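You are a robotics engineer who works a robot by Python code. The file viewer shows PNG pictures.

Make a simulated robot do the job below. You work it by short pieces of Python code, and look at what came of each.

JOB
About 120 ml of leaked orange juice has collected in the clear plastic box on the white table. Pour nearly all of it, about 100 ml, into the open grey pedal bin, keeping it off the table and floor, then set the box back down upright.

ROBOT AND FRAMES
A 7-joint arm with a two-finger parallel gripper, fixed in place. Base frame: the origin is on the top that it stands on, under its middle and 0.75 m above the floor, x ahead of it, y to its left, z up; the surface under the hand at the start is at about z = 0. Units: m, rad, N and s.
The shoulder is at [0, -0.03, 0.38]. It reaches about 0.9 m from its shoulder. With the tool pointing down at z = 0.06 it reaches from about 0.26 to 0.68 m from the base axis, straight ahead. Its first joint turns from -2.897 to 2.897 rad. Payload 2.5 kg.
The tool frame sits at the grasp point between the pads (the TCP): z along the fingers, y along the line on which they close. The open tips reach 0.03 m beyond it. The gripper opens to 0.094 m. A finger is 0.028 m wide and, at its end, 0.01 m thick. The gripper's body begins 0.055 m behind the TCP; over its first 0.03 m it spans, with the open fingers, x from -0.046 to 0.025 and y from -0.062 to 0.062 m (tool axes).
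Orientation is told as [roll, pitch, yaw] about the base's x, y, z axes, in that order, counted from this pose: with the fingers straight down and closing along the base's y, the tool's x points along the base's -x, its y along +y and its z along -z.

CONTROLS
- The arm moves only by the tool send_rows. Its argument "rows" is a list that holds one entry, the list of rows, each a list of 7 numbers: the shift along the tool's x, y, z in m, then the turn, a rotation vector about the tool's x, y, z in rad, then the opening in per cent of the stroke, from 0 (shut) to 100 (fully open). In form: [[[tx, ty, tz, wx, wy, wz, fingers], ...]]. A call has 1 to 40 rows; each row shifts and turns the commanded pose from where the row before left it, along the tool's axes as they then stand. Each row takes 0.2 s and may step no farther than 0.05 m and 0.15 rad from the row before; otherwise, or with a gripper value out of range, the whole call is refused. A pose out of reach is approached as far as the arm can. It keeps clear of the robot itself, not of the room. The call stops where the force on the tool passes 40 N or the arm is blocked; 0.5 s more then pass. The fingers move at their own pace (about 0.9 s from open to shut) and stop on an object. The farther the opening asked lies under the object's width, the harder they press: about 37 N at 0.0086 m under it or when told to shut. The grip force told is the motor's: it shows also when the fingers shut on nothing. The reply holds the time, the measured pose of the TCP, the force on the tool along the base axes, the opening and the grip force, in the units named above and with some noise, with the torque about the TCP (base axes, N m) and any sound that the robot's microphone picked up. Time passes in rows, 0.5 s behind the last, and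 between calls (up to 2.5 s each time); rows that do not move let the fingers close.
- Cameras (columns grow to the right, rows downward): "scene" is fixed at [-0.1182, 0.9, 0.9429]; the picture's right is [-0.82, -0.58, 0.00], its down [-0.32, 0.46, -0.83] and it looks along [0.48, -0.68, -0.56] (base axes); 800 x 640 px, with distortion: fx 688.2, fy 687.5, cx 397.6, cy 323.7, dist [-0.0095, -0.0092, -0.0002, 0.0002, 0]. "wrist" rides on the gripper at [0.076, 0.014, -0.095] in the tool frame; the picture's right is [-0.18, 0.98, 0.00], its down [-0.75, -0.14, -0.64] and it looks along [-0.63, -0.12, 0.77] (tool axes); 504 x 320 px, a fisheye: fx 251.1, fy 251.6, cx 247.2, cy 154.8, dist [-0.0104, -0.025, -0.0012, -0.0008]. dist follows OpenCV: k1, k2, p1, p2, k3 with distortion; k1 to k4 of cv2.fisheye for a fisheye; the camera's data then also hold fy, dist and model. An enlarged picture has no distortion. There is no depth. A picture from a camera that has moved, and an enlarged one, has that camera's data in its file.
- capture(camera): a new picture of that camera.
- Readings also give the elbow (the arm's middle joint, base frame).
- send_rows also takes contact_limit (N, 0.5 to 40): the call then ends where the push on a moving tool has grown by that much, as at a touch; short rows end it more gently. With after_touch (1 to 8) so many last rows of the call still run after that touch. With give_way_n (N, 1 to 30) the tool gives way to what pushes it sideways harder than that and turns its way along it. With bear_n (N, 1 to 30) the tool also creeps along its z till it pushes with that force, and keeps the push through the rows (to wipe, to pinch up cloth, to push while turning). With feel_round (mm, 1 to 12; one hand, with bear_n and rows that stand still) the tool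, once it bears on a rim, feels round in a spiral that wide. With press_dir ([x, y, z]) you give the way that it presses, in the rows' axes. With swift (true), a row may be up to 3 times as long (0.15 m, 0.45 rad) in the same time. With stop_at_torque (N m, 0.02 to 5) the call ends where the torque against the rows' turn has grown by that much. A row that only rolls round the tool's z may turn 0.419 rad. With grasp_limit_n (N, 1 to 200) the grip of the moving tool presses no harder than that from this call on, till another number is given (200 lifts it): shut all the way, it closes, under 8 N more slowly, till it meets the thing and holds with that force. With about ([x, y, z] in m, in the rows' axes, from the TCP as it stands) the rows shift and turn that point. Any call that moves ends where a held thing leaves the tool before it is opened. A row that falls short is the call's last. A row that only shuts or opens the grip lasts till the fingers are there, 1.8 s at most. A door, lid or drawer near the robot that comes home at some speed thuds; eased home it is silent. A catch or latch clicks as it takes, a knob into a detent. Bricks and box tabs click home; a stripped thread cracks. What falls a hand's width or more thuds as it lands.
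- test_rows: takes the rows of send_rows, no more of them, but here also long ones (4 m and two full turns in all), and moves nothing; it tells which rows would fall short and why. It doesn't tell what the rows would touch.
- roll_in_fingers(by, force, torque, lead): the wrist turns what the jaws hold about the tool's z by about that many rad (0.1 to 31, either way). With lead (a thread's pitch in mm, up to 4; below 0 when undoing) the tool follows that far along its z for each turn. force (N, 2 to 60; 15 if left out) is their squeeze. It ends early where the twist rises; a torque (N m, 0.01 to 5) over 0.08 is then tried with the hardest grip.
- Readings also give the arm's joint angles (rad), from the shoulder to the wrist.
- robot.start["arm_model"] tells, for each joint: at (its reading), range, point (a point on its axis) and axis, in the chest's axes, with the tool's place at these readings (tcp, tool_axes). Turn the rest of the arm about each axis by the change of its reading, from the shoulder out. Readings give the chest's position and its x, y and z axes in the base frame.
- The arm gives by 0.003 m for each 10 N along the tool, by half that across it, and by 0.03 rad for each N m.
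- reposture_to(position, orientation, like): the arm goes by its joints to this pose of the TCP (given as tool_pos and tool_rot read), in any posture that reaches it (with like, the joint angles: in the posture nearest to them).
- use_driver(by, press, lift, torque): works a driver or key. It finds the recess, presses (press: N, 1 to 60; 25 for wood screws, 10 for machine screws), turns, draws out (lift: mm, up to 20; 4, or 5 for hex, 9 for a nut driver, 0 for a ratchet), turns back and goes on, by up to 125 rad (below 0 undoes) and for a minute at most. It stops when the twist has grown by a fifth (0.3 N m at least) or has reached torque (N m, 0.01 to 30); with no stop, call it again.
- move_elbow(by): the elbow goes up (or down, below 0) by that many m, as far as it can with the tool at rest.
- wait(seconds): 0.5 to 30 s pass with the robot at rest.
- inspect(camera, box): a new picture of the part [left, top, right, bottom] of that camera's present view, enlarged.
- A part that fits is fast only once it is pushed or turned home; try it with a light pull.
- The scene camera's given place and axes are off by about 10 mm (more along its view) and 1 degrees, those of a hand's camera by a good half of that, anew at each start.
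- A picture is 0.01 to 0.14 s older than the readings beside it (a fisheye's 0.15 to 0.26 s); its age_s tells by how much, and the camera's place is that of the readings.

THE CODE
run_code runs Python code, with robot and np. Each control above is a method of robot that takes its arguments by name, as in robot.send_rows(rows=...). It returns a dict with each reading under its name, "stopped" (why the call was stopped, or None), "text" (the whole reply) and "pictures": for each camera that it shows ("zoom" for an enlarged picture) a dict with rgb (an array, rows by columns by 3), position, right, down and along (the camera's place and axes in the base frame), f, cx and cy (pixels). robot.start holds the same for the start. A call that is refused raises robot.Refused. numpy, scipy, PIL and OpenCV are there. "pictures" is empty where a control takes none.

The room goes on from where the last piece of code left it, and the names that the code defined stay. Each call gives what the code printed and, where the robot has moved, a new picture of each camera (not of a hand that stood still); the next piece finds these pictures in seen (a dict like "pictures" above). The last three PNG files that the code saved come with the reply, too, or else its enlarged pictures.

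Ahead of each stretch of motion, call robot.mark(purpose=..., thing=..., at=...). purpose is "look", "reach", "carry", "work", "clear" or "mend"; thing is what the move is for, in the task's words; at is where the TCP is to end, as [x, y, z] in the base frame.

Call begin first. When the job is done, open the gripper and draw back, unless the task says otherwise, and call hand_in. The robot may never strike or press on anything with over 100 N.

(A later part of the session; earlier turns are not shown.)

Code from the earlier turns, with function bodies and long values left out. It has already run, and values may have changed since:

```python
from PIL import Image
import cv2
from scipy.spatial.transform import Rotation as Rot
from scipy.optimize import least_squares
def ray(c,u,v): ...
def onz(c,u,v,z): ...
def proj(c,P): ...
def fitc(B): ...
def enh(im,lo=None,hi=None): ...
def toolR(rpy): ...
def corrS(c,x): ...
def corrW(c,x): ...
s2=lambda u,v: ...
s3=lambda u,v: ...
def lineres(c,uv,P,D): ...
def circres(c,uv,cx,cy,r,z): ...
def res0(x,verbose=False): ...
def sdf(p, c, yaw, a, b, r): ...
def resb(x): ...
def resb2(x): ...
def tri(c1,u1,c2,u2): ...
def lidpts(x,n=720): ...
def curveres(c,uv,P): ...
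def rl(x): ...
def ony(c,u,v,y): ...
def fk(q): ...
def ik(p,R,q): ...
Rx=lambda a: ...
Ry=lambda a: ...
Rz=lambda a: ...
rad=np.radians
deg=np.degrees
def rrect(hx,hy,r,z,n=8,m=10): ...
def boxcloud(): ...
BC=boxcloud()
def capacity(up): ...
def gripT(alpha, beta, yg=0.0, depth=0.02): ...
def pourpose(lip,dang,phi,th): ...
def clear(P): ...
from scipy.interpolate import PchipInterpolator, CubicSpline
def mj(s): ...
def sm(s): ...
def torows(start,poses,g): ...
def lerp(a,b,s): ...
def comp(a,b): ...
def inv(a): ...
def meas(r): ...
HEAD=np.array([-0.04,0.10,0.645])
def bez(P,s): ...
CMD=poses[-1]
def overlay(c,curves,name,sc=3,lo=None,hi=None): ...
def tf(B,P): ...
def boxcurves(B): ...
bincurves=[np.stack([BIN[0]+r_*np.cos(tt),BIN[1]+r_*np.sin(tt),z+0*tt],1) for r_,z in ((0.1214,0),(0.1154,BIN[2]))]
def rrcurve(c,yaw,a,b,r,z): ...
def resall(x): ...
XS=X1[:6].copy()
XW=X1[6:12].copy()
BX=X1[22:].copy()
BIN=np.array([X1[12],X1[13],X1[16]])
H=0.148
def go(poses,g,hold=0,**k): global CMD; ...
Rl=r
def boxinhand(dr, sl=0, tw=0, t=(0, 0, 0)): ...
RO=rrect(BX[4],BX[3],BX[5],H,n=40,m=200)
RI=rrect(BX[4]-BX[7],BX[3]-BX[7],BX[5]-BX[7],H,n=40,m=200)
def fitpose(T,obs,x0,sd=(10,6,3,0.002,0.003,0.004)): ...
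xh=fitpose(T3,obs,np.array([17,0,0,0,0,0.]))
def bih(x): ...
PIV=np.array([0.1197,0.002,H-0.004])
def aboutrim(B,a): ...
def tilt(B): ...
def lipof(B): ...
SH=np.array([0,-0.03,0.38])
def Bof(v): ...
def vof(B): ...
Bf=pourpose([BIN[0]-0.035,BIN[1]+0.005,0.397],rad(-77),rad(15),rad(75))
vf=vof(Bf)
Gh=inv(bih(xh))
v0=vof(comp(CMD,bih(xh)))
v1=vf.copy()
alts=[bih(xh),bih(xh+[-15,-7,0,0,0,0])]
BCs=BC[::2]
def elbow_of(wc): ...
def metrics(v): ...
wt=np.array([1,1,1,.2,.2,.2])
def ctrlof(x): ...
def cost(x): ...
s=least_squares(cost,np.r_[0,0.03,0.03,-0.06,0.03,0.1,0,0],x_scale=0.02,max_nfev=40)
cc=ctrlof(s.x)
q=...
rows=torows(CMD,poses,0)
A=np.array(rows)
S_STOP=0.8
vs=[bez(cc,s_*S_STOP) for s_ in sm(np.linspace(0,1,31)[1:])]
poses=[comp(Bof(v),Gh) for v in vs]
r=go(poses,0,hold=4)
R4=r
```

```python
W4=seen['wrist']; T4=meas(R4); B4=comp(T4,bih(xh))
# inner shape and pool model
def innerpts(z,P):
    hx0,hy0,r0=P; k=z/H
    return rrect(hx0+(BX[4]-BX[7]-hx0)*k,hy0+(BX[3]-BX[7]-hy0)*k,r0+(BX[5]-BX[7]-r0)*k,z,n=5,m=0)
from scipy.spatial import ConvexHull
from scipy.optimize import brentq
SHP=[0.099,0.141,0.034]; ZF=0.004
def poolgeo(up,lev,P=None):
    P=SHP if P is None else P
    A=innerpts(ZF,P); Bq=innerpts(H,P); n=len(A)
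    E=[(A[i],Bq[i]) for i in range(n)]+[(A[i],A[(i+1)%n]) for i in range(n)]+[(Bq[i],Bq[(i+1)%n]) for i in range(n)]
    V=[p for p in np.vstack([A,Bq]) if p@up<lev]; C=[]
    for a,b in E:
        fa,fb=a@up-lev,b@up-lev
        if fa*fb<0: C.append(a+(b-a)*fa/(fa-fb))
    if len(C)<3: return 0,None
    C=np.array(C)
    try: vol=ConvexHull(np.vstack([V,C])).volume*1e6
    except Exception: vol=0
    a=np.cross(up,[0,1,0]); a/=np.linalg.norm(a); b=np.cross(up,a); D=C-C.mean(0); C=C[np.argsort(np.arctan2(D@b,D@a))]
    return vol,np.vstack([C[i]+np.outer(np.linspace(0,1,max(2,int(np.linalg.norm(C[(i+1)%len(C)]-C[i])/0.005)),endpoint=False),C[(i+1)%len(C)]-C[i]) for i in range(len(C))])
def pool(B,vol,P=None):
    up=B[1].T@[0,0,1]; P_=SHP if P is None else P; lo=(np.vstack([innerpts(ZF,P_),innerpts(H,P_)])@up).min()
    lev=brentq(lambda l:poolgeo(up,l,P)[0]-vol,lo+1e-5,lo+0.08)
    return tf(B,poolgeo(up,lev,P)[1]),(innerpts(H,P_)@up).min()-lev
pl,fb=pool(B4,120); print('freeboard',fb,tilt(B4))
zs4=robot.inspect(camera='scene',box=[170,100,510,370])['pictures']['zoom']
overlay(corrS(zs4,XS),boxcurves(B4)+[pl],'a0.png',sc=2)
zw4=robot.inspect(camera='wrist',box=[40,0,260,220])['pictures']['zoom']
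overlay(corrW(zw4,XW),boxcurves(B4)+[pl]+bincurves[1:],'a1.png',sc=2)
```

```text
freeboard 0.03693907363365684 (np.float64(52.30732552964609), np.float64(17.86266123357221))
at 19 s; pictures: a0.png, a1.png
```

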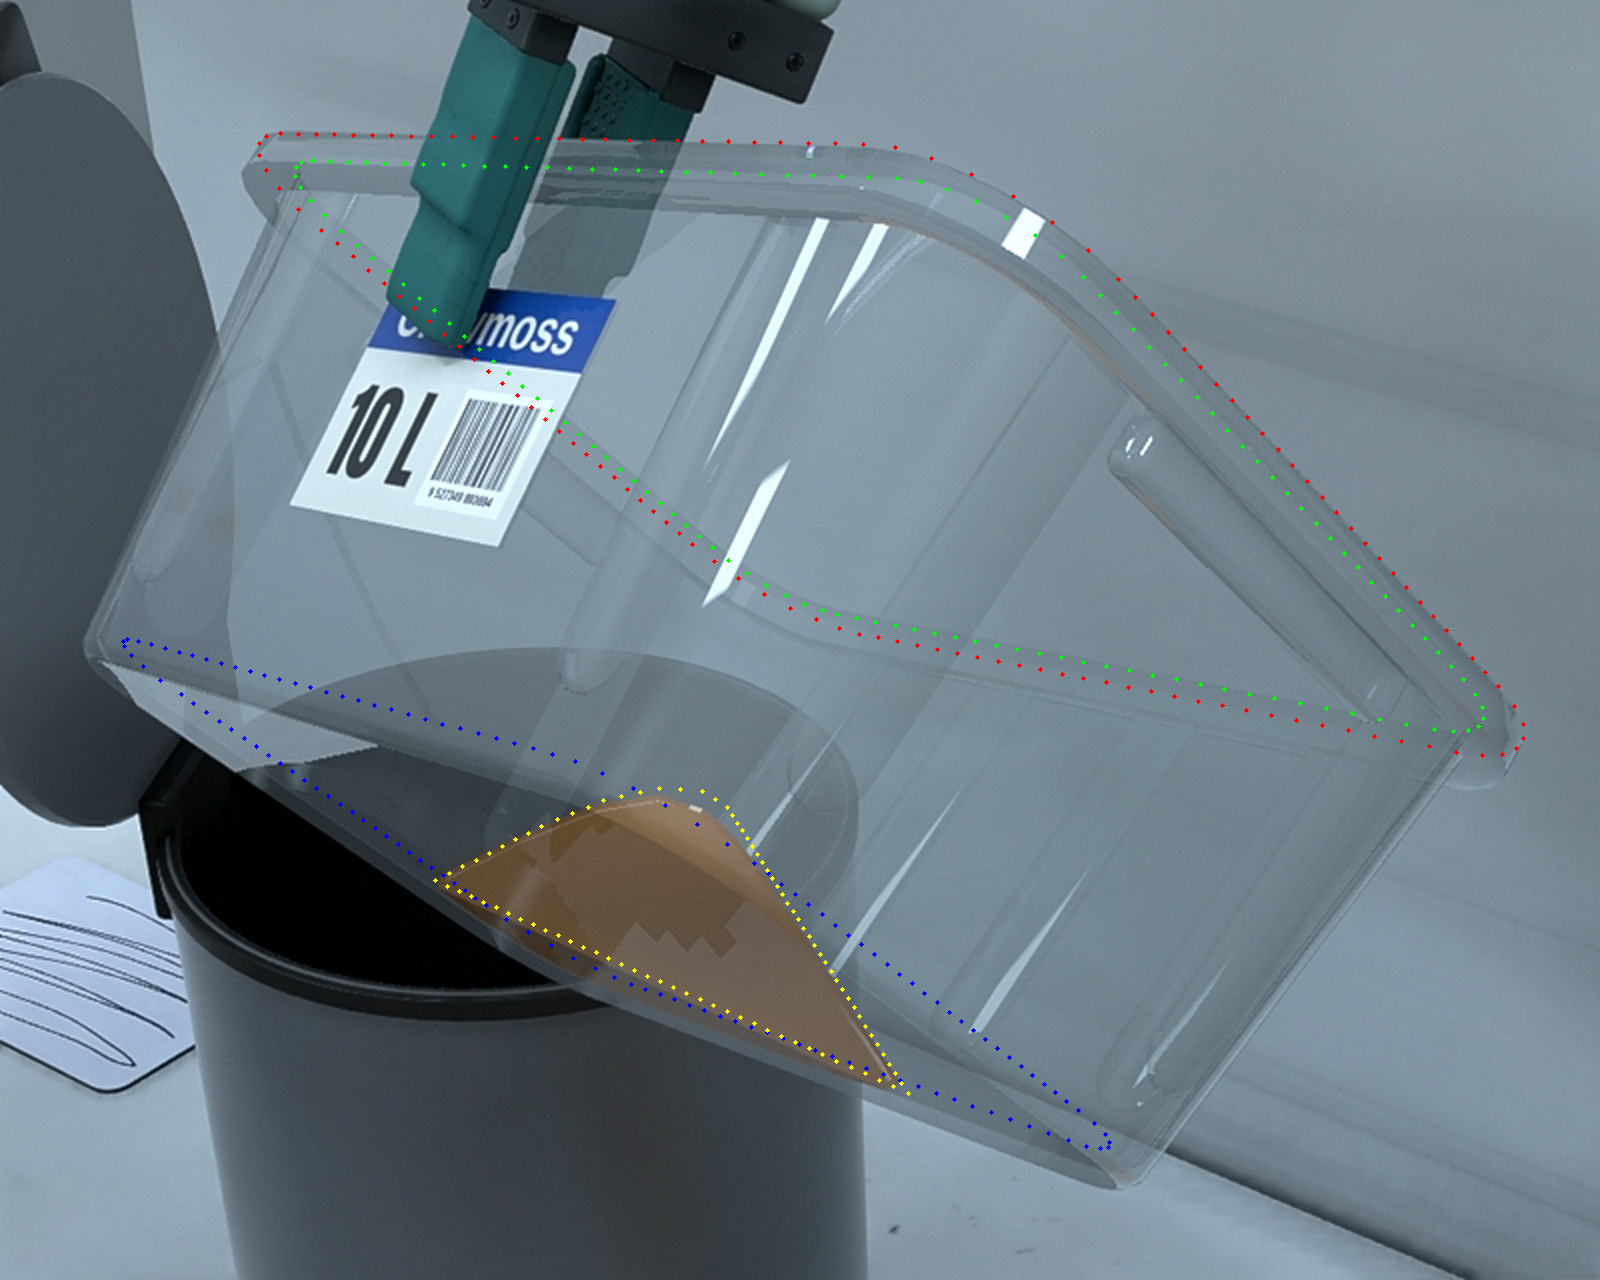

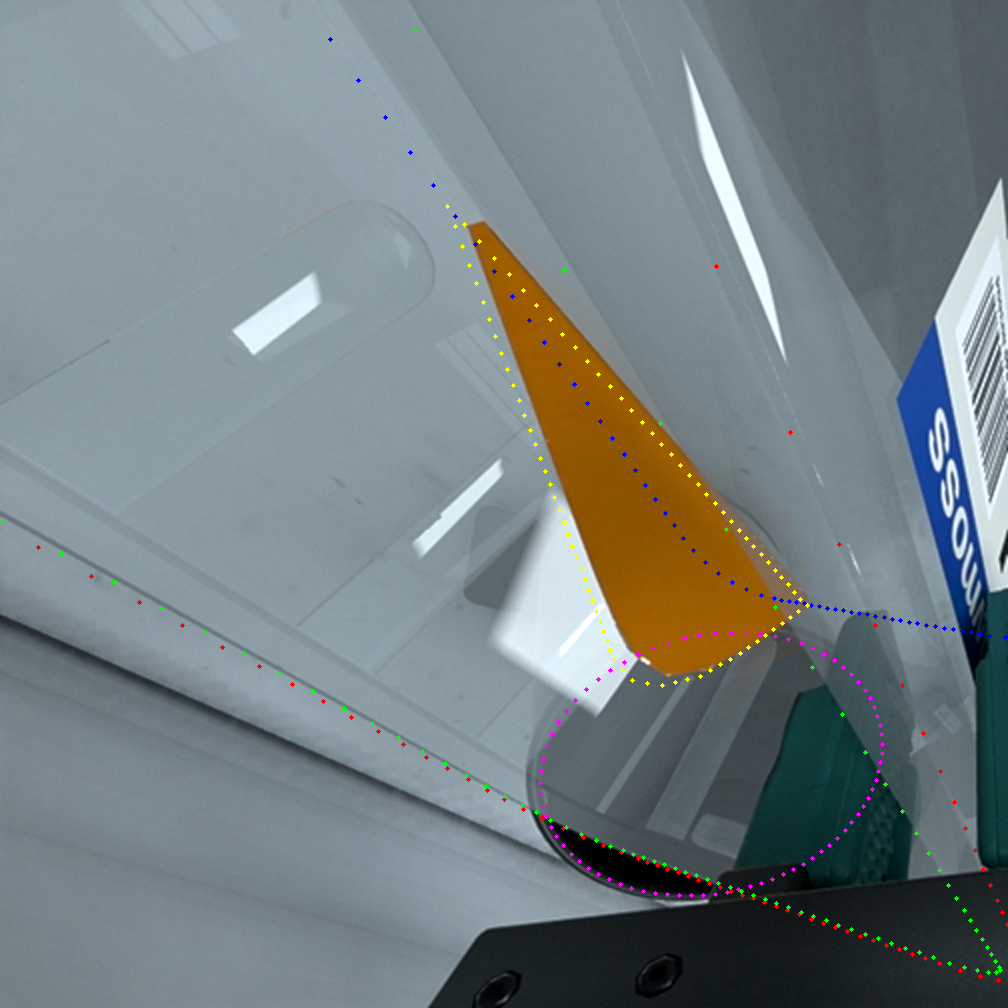

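```python
def onwall(c,uv,B):
    o=tf(inv(B),c['position']); d=B[1].T@ray(c,*uv); n=np.array([1,0,-0.1]); p0=np.array([0.1165,0,H]); return o+d*((p0-o)@n)/(d@n)
LABS=np.array([onwall(corrS(zs4,XS),s2(*p),B4) for p in [(616,298),(497,546),(290,505)]])
t1=[tri(corrS(zs4,XS),s2(*a),corrW(zw4,XW),s2(*b)) for a,b in (((616,298),(897,400)),((497,546),(1000,180)))]
print(LABS,[(tf(inv(B4),a),b) for a,b in t1])
va=bez(cc,S_STOP); vb=vf.copy(); vb[5]=rad(68.5)
c1=va+(vb-va)/3; c2=va+(vb-va)*2/3
c1[2]+=0.008; c2[2]+=0.004; c2[:2]=va[:2]+(vb-va)[:2]*0.92; c2[3]=va[3]+(vb-va)[3]*0.92; c1[:2]=va[:2]+(vb-va)[:2]*[0.35,0.45]; c1[3]=va[3]+(vb-va)[3]*0.45
cd=[va,c1,c2,vb]; ok=True
for s_ in np.linspace(0,1,9):
    v=bez(cd,s_); m=metrics(v); print(np.round(deg(v[3:]),1),np.round(m,3),np.round(lipof(Bof(v))-BIN,3),round(pool(Bof(v),120)[1],4)); ok&=m[0]>0.025 and m[2]<0.67
if ok:
    robot.mark(purpose='carry',thing='clear plastic box',at=[float(v) for v in comp(Bof(vb),Gh)[0]])
    poses=[comp(Bof(bez(cd,s_)),Gh) for s_ in mj(np.linspace(0,1,25)[1:])]
    r=go(poses,0,hold=4); R5=r; vcur=vb.copy()
```

```text
[[ 0.113   0.0515  0.1126]
 [ 0.1065  0.0523  0.0478]
 [ 0.1065 -0.0476  0.0482]] [(array([0.1125, 0.0499, 0.1131]), np.float64(0.0006424933611259932)), (array([0.1046, 0.0482, 0.0488]), np.float64(0.0006453220508873264))]
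[78.  14.1 51.1] [0.054 0.121 0.664 0.197 0.379] [-0.127 -0.021  0.11 ] 0.0365
[81.6 14.2 53.3] [0.049 0.113 0.661 0.2   0.38 ] [-0.108 -0.024  0.107] 0.0324
[85.1 14.2 55.5] [0.045 0.105 0.658 0.204 0.38 ] [-0.092 -0.027  0.102] 0.0283
[88.4 14.3 57.6] [0.04  0.098 0.656 0.21  0.38 ] [-0.075 -0.028  0.097] 0.0242
[91.5 14.3 59.8] [0.037 0.092 0.656 0.217 0.379] [-0.06  -0.028  0.091] 0.0202
[94.1 14.3 62. ] [0.034 0.086 0.655 0.224 0.378] [-0.048 -0.027  0.085] 0.0162
[96.4 14.4 64.2] [0.033 0.08  0.655 0.23  0.377] [-0.038 -0.024  0.079] 0.0122
[98.  14.4 66.3] [0.033 0.076 0.653 0.234 0.376] [-0.032 -0.021  0.073] 0.0084
[99.  14.5 68.5] [0.034 0.073 0.65  0.236 0.375] [-0.03  -0.015  0.067] 0.0046
time: 24.8
tool_pos: [0.488, 0.2794, 0.6406]
tool_rot: [0.747, -0.003, -0.093]
contact_force: [-0.4, 0.4, -6.1]
mean force: [-0.03, -0.16, -6.83]
wrist_torque: [0.19, -0.11, -0.01]
width: 0.0181
gripper_force: 35.1
joint angles: [-0.145, 0.473, 0.377, 0.92, 0.463, 1.372, 0.545]
elbow: [0.1915, 0.0114, 0.6889]
joints allow a turn about the tool's z of: [2.618, -4.014]
chest position: [0.0012, -0.0003, 0.3794]
chest axes: [[1.0, 0.0, -0.0001], [0.0, 1.0, -0.0001], [0.0001, 0.0001, 1.0]]
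err [ 0.0006 -0.0012 -0.0005] [-0.0077 -0.0014 -0.0029]
at 25 s; pictures: scene, wrist
```

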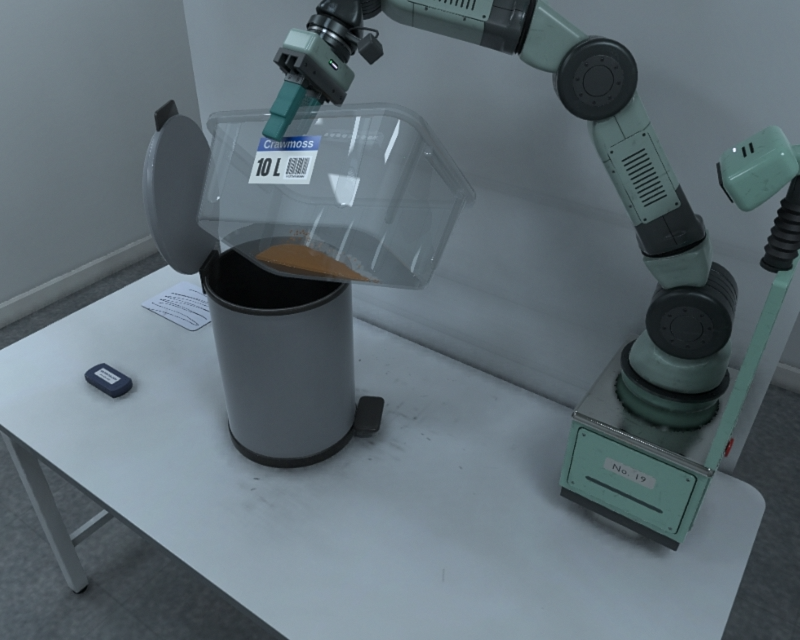

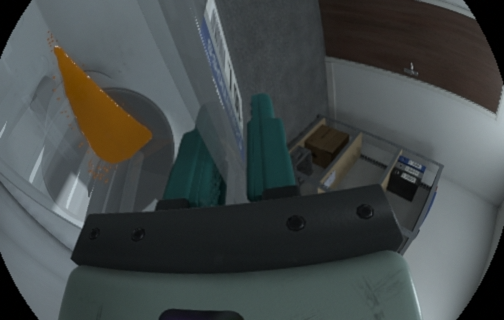

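```python
T5=meas(R5); x5=np.array([0,0,0,0,0.002,0.001]); B5=comp(T5,bih(x5)); pl,fb=pool(B5,120); print(fb,tilt(B5),lipof(B5)-BIN)
zs5=robot.inspect(camera='scene',box=[170,70,500,330])['pictures']['zoom']
overlay(corrS(zs5,XS),boxcurves(B5)+[pl,tf(B5,LABS)],'a0.png',sc=2)
zw5=robot.inspect(camera='wrist',box=[30,0,250,230])['pictures']['zoom']
overlay(corrW(zw5,XW),boxcurves(B5)+[pl]+bincurves[1:],'a1.png',sc=2)
z=robot.inspect(camera='scene',box=[150,270,550,590])['pictures']['zoom']; Image.fromarray(cv2.resize(enh(z['rgb']),None,fx=1.5,fy=1.5)).save('a2.png')
```

```text
0.03820411741693232 (np.float64(51.52274338664967), np.float64(18.478916998314272)) [-0.0092 -0.0768  0.1046]
at 26 s; pictures: a0.png, a1.png, a2.png
```

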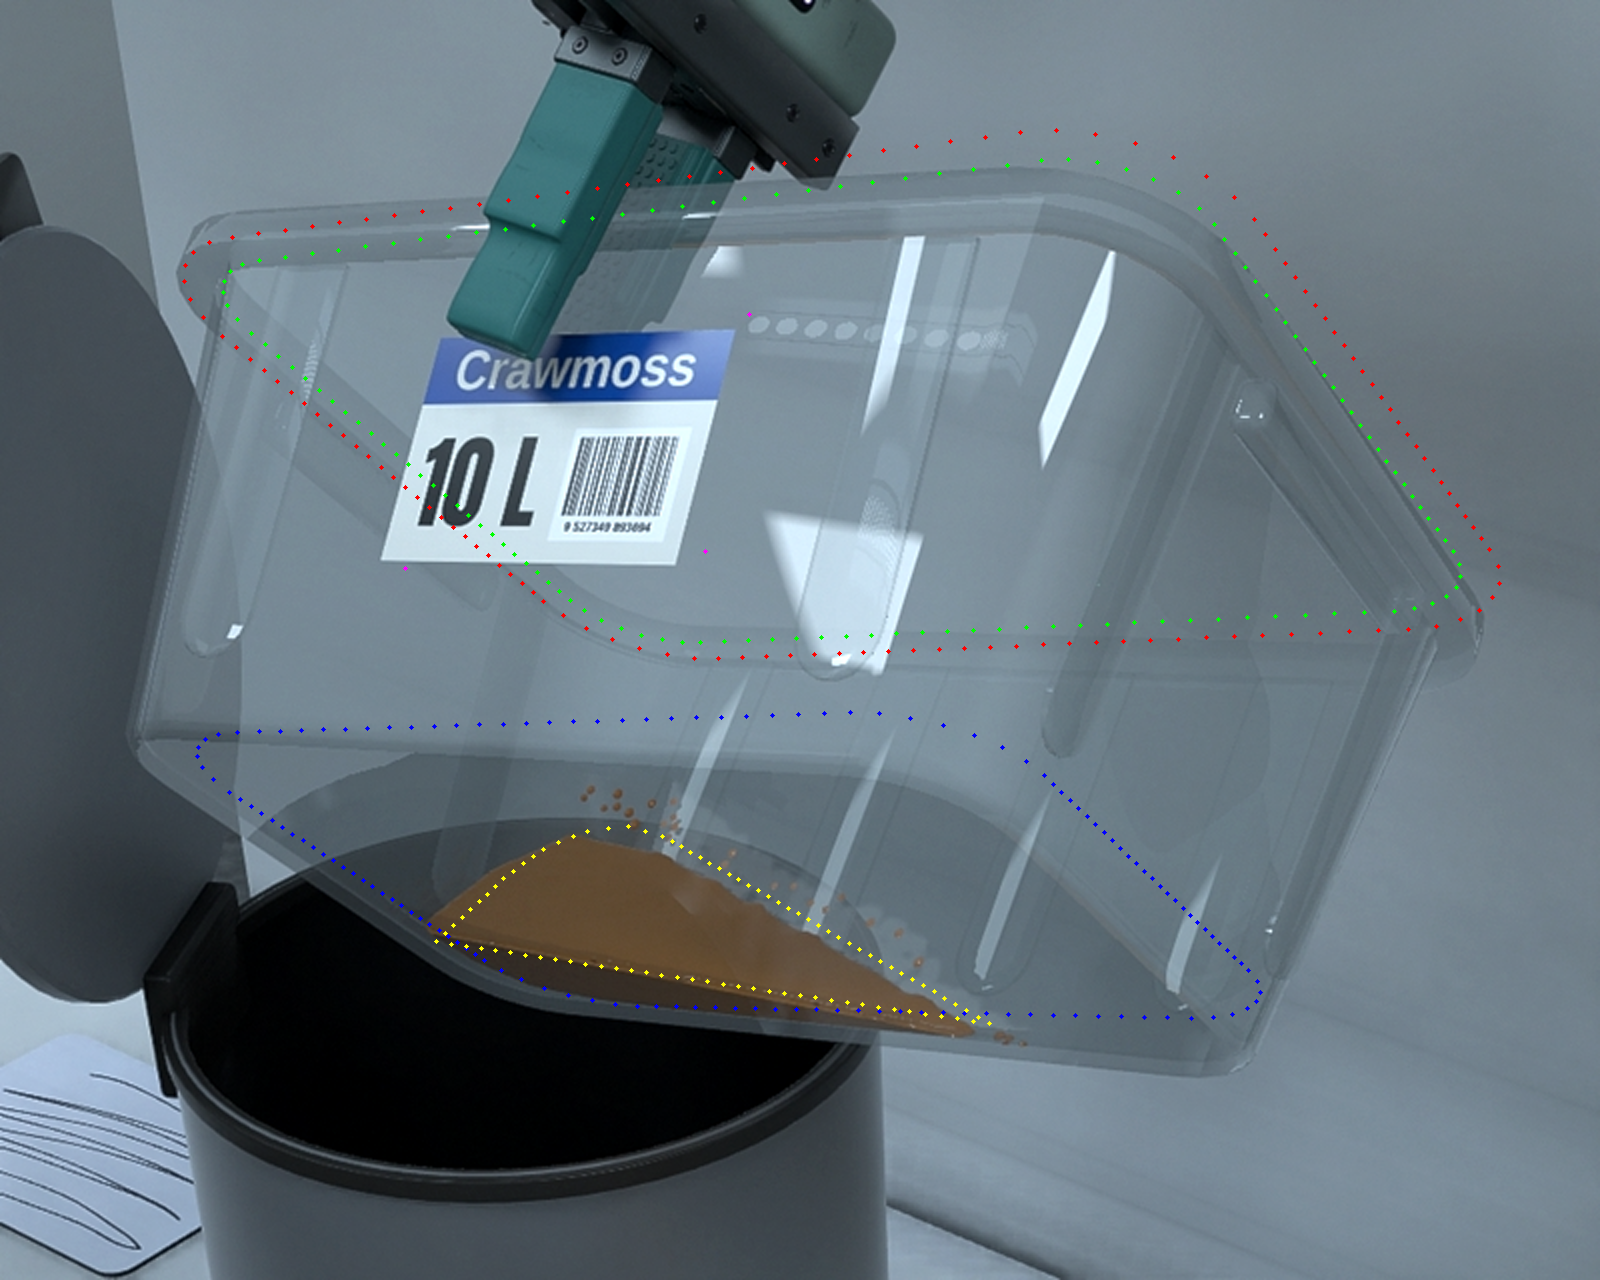

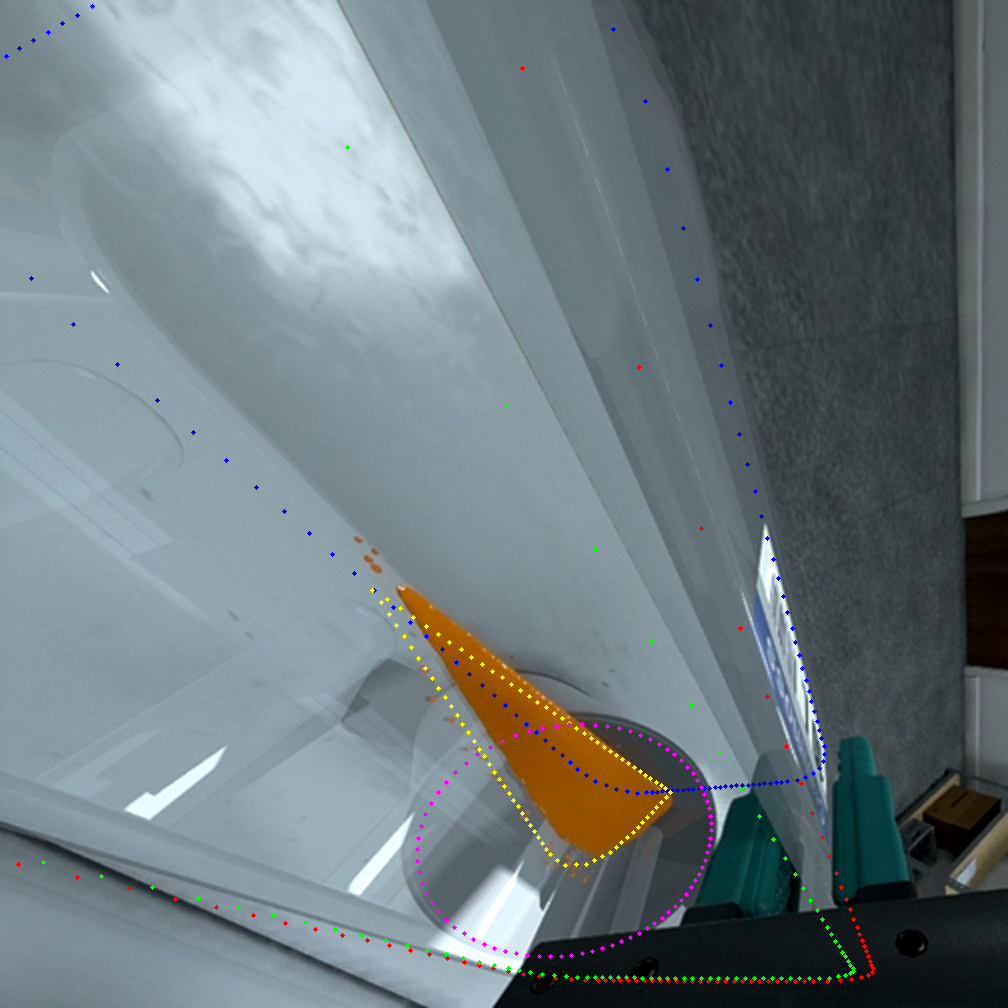

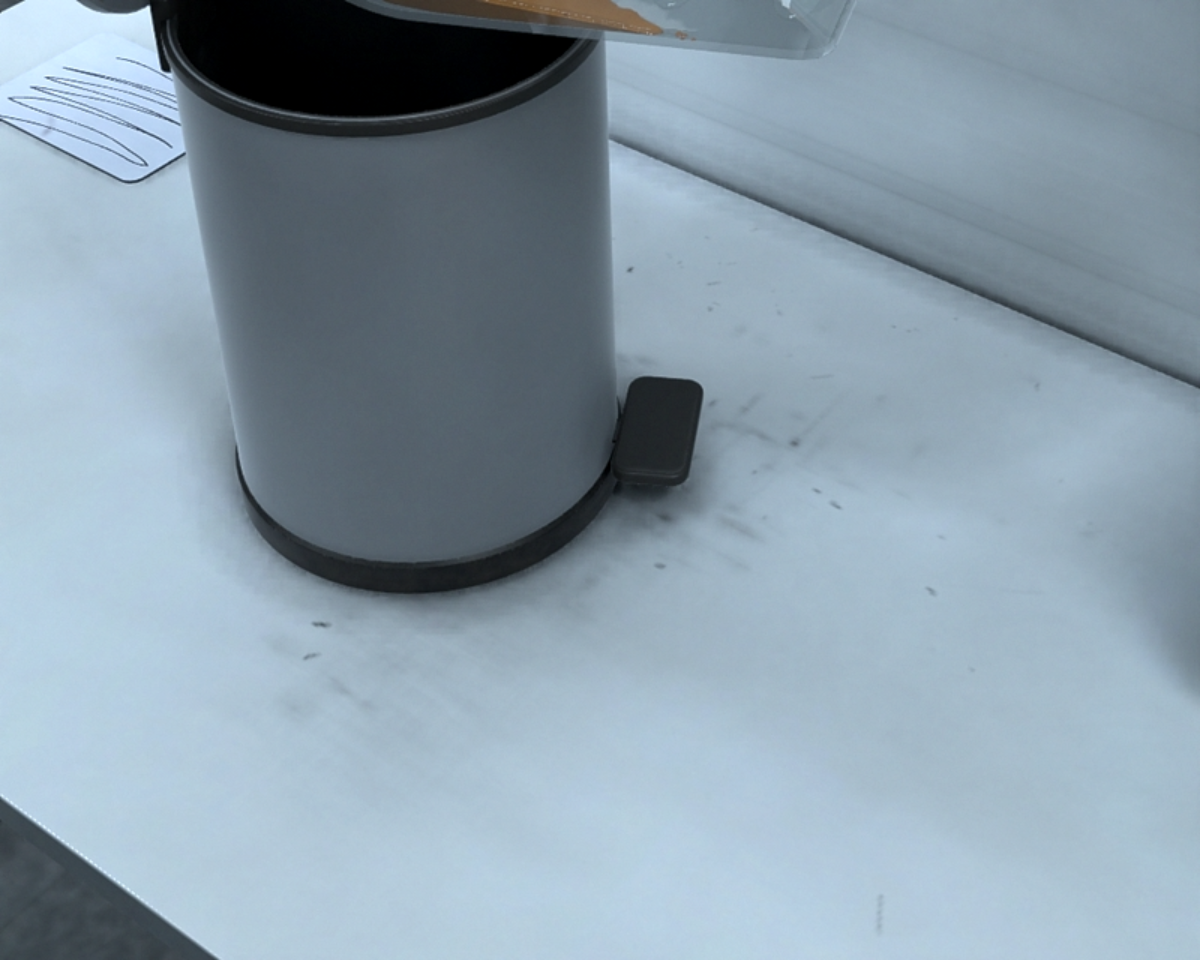

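```python
def fitpose(T,obs,pobs,x0,sd=(10,6,3,0.002,0.004,0.004)):
    def f(x):
        B=comp(T,bih(x)); o=[]
        for c,pts,curve,sg in obs:
            P=tf(B,curve); o+=[curveres(c,uv,P)/sg for uv in pts]
        for c,uv,P,sg in pobs: o+=list(((proj(c,tf(B,P))-np.array(uv))/c['f']/sg).ravel())
        return np.r_[o,(x-x0)/np.array(sd)]
    s=least_squares(f,x0,x_scale=[1,1,1,.002,.002,.002],loss='soft_l1'); print(s.x,np.round(s.fun,1)); return s.x
Z=corrS(zs5,XS)
obs=[(Z,[s2(*p) for p in [(240,213),(480,200),(1000,167),(1130,182),(1300,352),(1465,592),(178,272)]],RO,0.001),
     (Z,[s2(*p) for p in [(700,627),(1200,632)]],RI,0.002),
     (corrW(zw5,XW),[s2(*p) for p in [(338,0),(474,272),(600,515),(735,785)]],RI,0.01)]
x5=fitpose(T5,obs,[(Z,[s2(*p) for p in [(735,329),(675,565),(381,560)]],LABS,0.0005)],np.array([0,-3,0,0,0.002,0.001]))
B5=comp(T5,bih(x5)); print(tilt(B5),lipof(B5)-BIN,clear(tf(B5,BC)),vof(B5)[:3],deg(vof(B5)[3:]))
pl,fb=pool(B5,120); print(fb)
overlay(corrS(zs5,XS),boxcurves(B5)+[pl,tf(B5,LABS)],'a0.png',sc=2)
zw5b=robot.inspect(camera='wrist',box=[45,30,200,235])['pictures']['zoom']
overlay(corrW(zw5b,XW),boxcurves(B5)+[pl]+bincurves[1:],'a1.png',sc=2)
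```

```text
[ 0.8043 -3.1841  0.8878  0.001   0.0009 -0.0008] [ 0.4  0.8  0.5 -1.1  1.1  1.  -2.1  0.6  1.5  1.5  0.6 -0.3 -3.2 -0.8  0.2  0.4  0.  -0.6  0.4  0.1 -0.   0.3  0.5 -0.3 -0.5]
(np.float64(51.3502879209138), np.float64(14.997970853752184)) [-0.0066 -0.0772  0.1077] (np.float64(0.03643656977077178), np.float64(0.07361144404040948)) [0.4847 0.2708 0.6542] [96.6038 11.6601 50.3782]
0.04100668347083475
at 26 s; pictures: a0.png, a1.png
```

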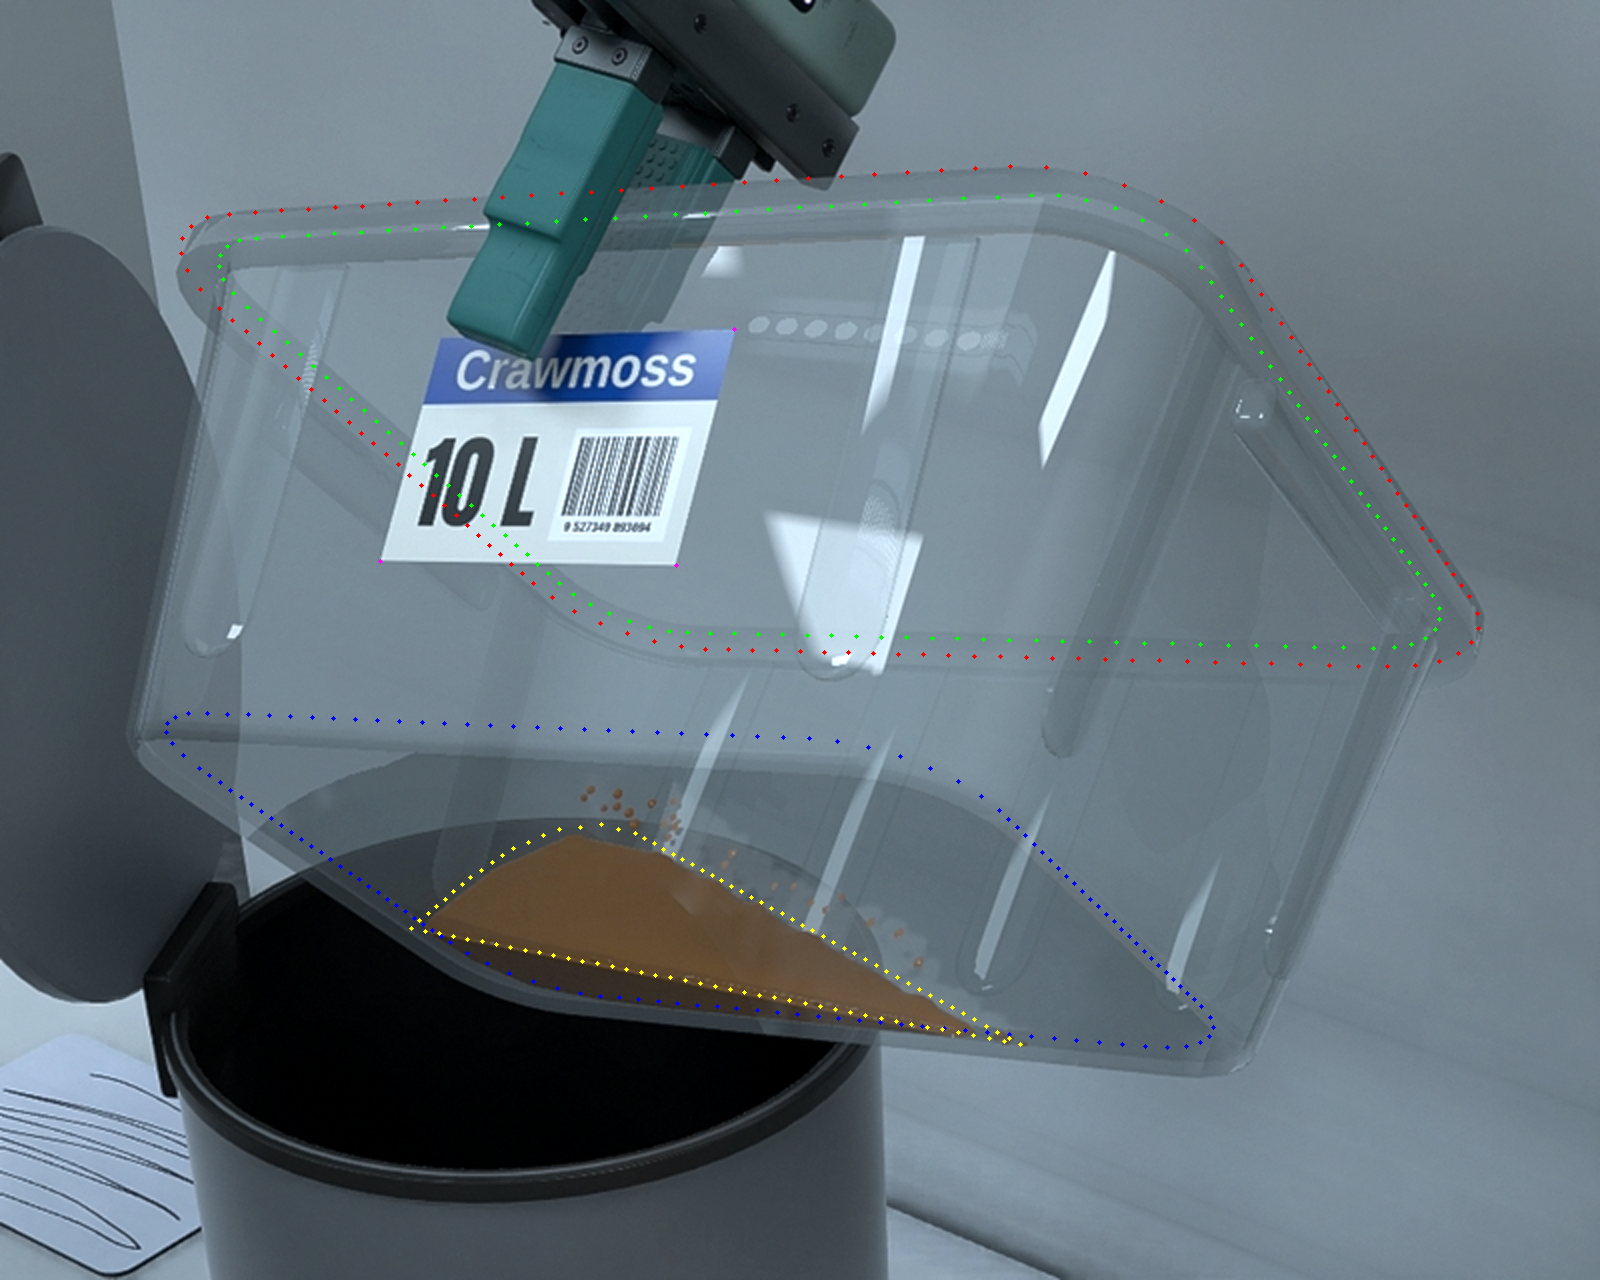

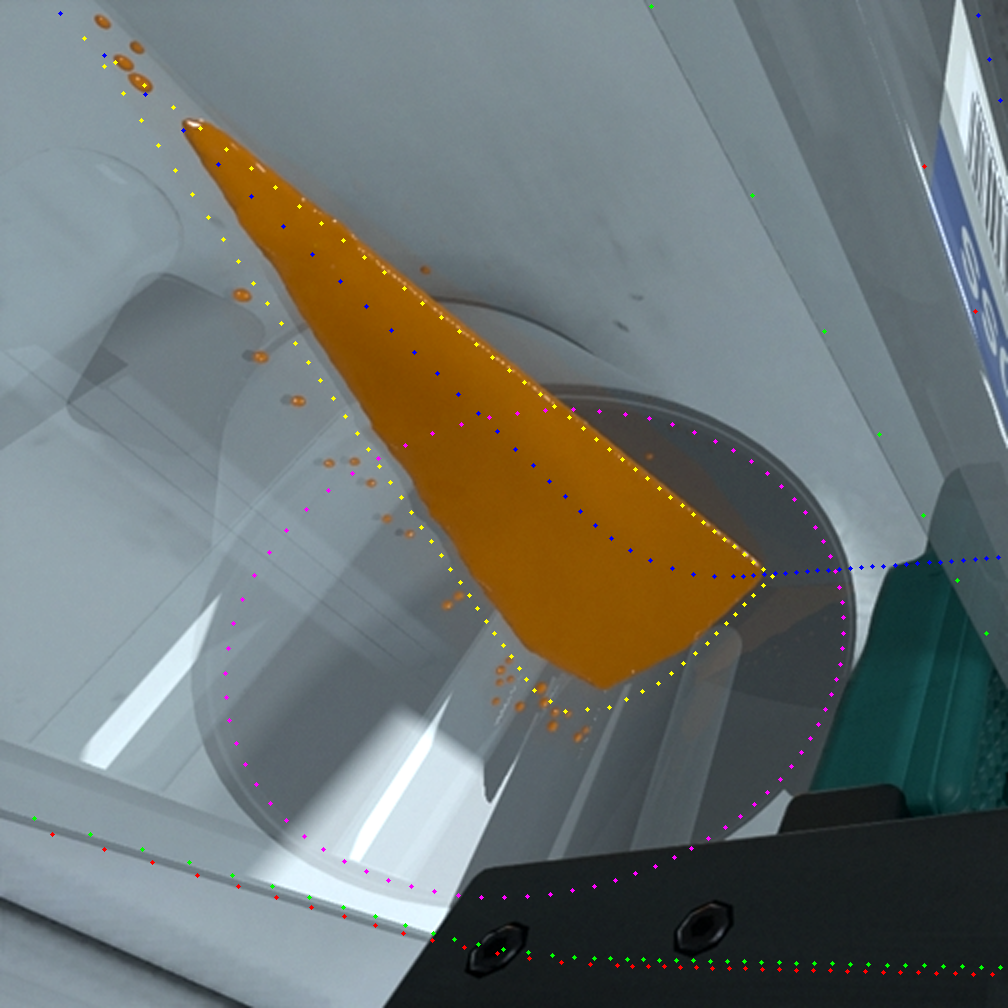

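```python
xh_sag=xh.copy(); xh=x5.copy(); Gh=inv(bih(xh)); alts=[bih(xh),bih(xh+[-1,-6,0,0,0,0])]
Bf=pourpose([BIN[0]-0.025,BIN[1]+0.012,0.398],rad(-77),rad(19),rad(75)); vf=vof(Bf)
va=vof(comp(CMD,bih(xh))); print(va[:3],deg(va[3:]),vf[:3],deg(vf[3:]))
rho=PchipInterpolator([-1,0,7,15,26,39,40],[deg(va[5]),deg(va[5]),59,67.5,71.5,74.5,74.5])
vs=[]
for i in range(1,40):
    v=va+(vf-va)*sm(min(i/15,1)); v[5]=rad(float(rho(i))); vs.append(v)
ok=True
for v in vs[::3]:
    m=metrics(v); B=Bof(v); up=B[1].T@[0,0,1]
    print(np.round(tilt(B),1),np.round(m,3),np.round(lipof(B)-BIN,3),round(poolgeo(up,(innerpts(H,SHP)@up).min()-1e-6)[0])); ok&=m[0]>0.024 and m[1]>0.035 and m[2]<0.67
poses=[comp(Bof(v),Gh) for v in vs]
q=np.array(R5['joint angles'])
for P in poses[::4]: q,e=ik(*P,q)
print(q,fk(q)[2][3])
if ok:
    robot.mark(purpose='work',thing='orange juice into the grey pedal bin',at=[float(v) for v in poses[-1][0]])
    r=go(poses,0,hold=1); vcur=vs[-1].copy(); R6a=r
    r=robot.wait(seconds=1.5); print(r['text']); R6=r
```

```text
[0.4842 0.2719 0.6546] [96.8626 11.6908 50.8362] [0.5089 0.2809 0.6612] [97.9073 18.3291 74.1779]
[52.1 15. ] [0.036 0.07  0.65  0.236 0.373] [-0.007 -0.073  0.106] 996
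[55.7 15.6] [0.036 0.066 0.649 0.239 0.372] [-0.009 -0.06   0.097] 732
[60.1 17. ] [0.028 0.062 0.65  0.245 0.372] [-0.012 -0.044  0.086] 463
[63.8 18.6] [0.028 0.056 0.653 0.253 0.373] [-0.015 -0.03   0.078] 297
[67.2 19.6] [0.03  0.052 0.653 0.257 0.376] [-0.018 -0.016  0.072] 193
[69.2 19.7] [0.031 0.05  0.65  0.256 0.377] [-0.019 -0.008  0.069] 147
[70.4 19.5] [0.032 0.05  0.647 0.254 0.378] [-0.022 -0.004  0.067] 124
[71.4 19.4] [0.034 0.05  0.644 0.253 0.379] [-0.023 -0.     0.065] 106
[72.2 19.3] [0.035 0.05  0.642 0.252 0.38 ] [-0.024  0.003  0.064] 93
[73.  19.2] [0.037 0.05  0.64  0.251 0.381] [-0.024  0.006  0.063] 80
[73.9 19.1] [0.038 0.05  0.638 0.25  0.383] [-0.025  0.01   0.062] 67
[74.7 19. ] [0.039 0.05  0.636 0.25  0.384] [-0.026  0.013  0.061] 57
[75.2 19. ] [0.04  0.05  0.634 0.249 0.384] [-0.026  0.015  0.06 ] 50
[-0.0441  0.4954  0.399   1.0526  0.8806  1.212   0.4792] [ 0.2032 -0.0065  0.6854]
time: 34.5
tool_pos: [0.5112, 0.2941, 0.6518]
tool_rot: [1.114, 0.209, -0.139]
contact_force: [0.2, 0.2, -6.9]
wrist_torque: [-0.14, -0.22, 0.0]
width: 0.0181
gripper_force: 34.2
joint angles: [0.007, 0.511, 0.496, 1.047, 0.822, 1.192, 0.501]
elbow: [0.2061, -0.0119, 0.6799]
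joints allow a turn about the tool's z of: [2.618, -4.189]
chest position: [0.0012, -0.0003, 0.3794]
chest axes: [[1.0, 0.0, -0.0001], [0.0, 1.0, -0.0001], [0.0001, 0.0001, 1.0]]
err [0.0001 0.0003 0.0004] [-0.0011  0.0002  0.0036]
time: 36.0
tool_pos: [0.5112, 0.2941, 0.6518]
tool_rot: [1.114, 0.209, -0.139]
contact_force: [-0.6, -0.2, -6.7]
mean force: [-0.07, 0.03, -6.45]
wrist_torque: [-0.17, -0.27, -0.01]
width: 0.0181
gripper_force: 34.3
joint angles: [0.007, 0.511, 0.496, 1.047, 0.822, 1.192, 0.503]
elbow: [0.2061, -0.0119, 0.6799]
chest position: [0.0012, -0.0003, 0.3794]
chest axes: [[1.0, 0.0, -0.0001], [0.0, 1.0, -0.0001], [0.0001, 0.0001, 1.0]]
at 36 s; pictures: scene, wrist
```

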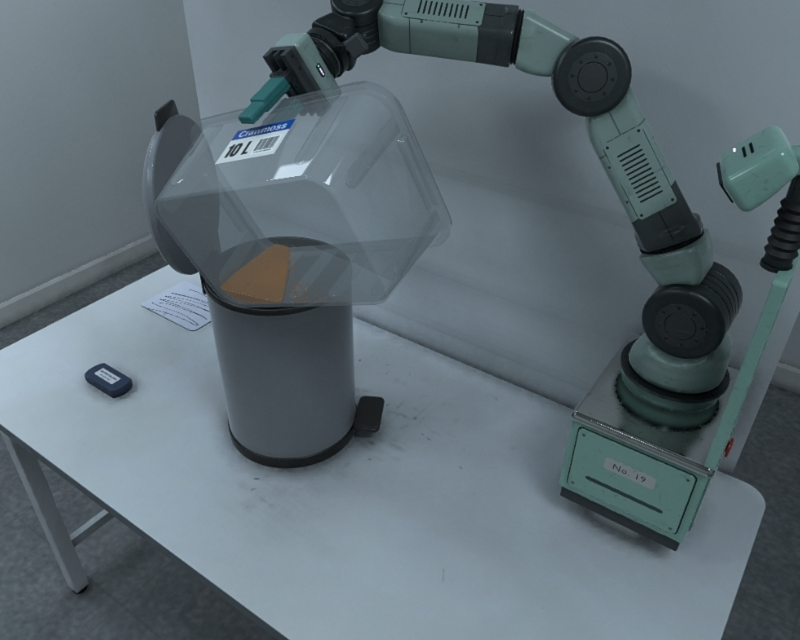

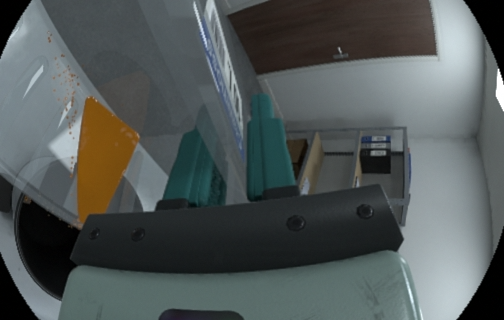

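```python
T6=meas(R6); B6=comp(T6,bih(xh)); print(tilt(B6))
zs6=robot.inspect(camera='scene',box=[140,70,470,330])['pictures']['zoom']
overlay(corrS(zs6,XS),boxcurves(B6)+[pool(B6,50)[0],tf(B6,LABS)],'a0.png',sc=2)
zw6=robot.inspect(camera='wrist',box=[10,80,170,300])['pictures']['zoom']
overlay(corrW(zw6,XW),boxcurves(B6)+[pool(B6,50)[0]]+bincurves[1:]+[pool(B6,75)[0]],'a1.png',sc=2)
z=robot.inspect(camera='scene',box=[200,215,360,330])['pictures']['zoom']; Image.fromarray(enh(z['rgb'])).save('a2.png')
```

```text
(np.float64(75.24267899360177), np.float64(18.99648735639516))
at 40 s; pictures: a0.png, a1.png, a2.png
```

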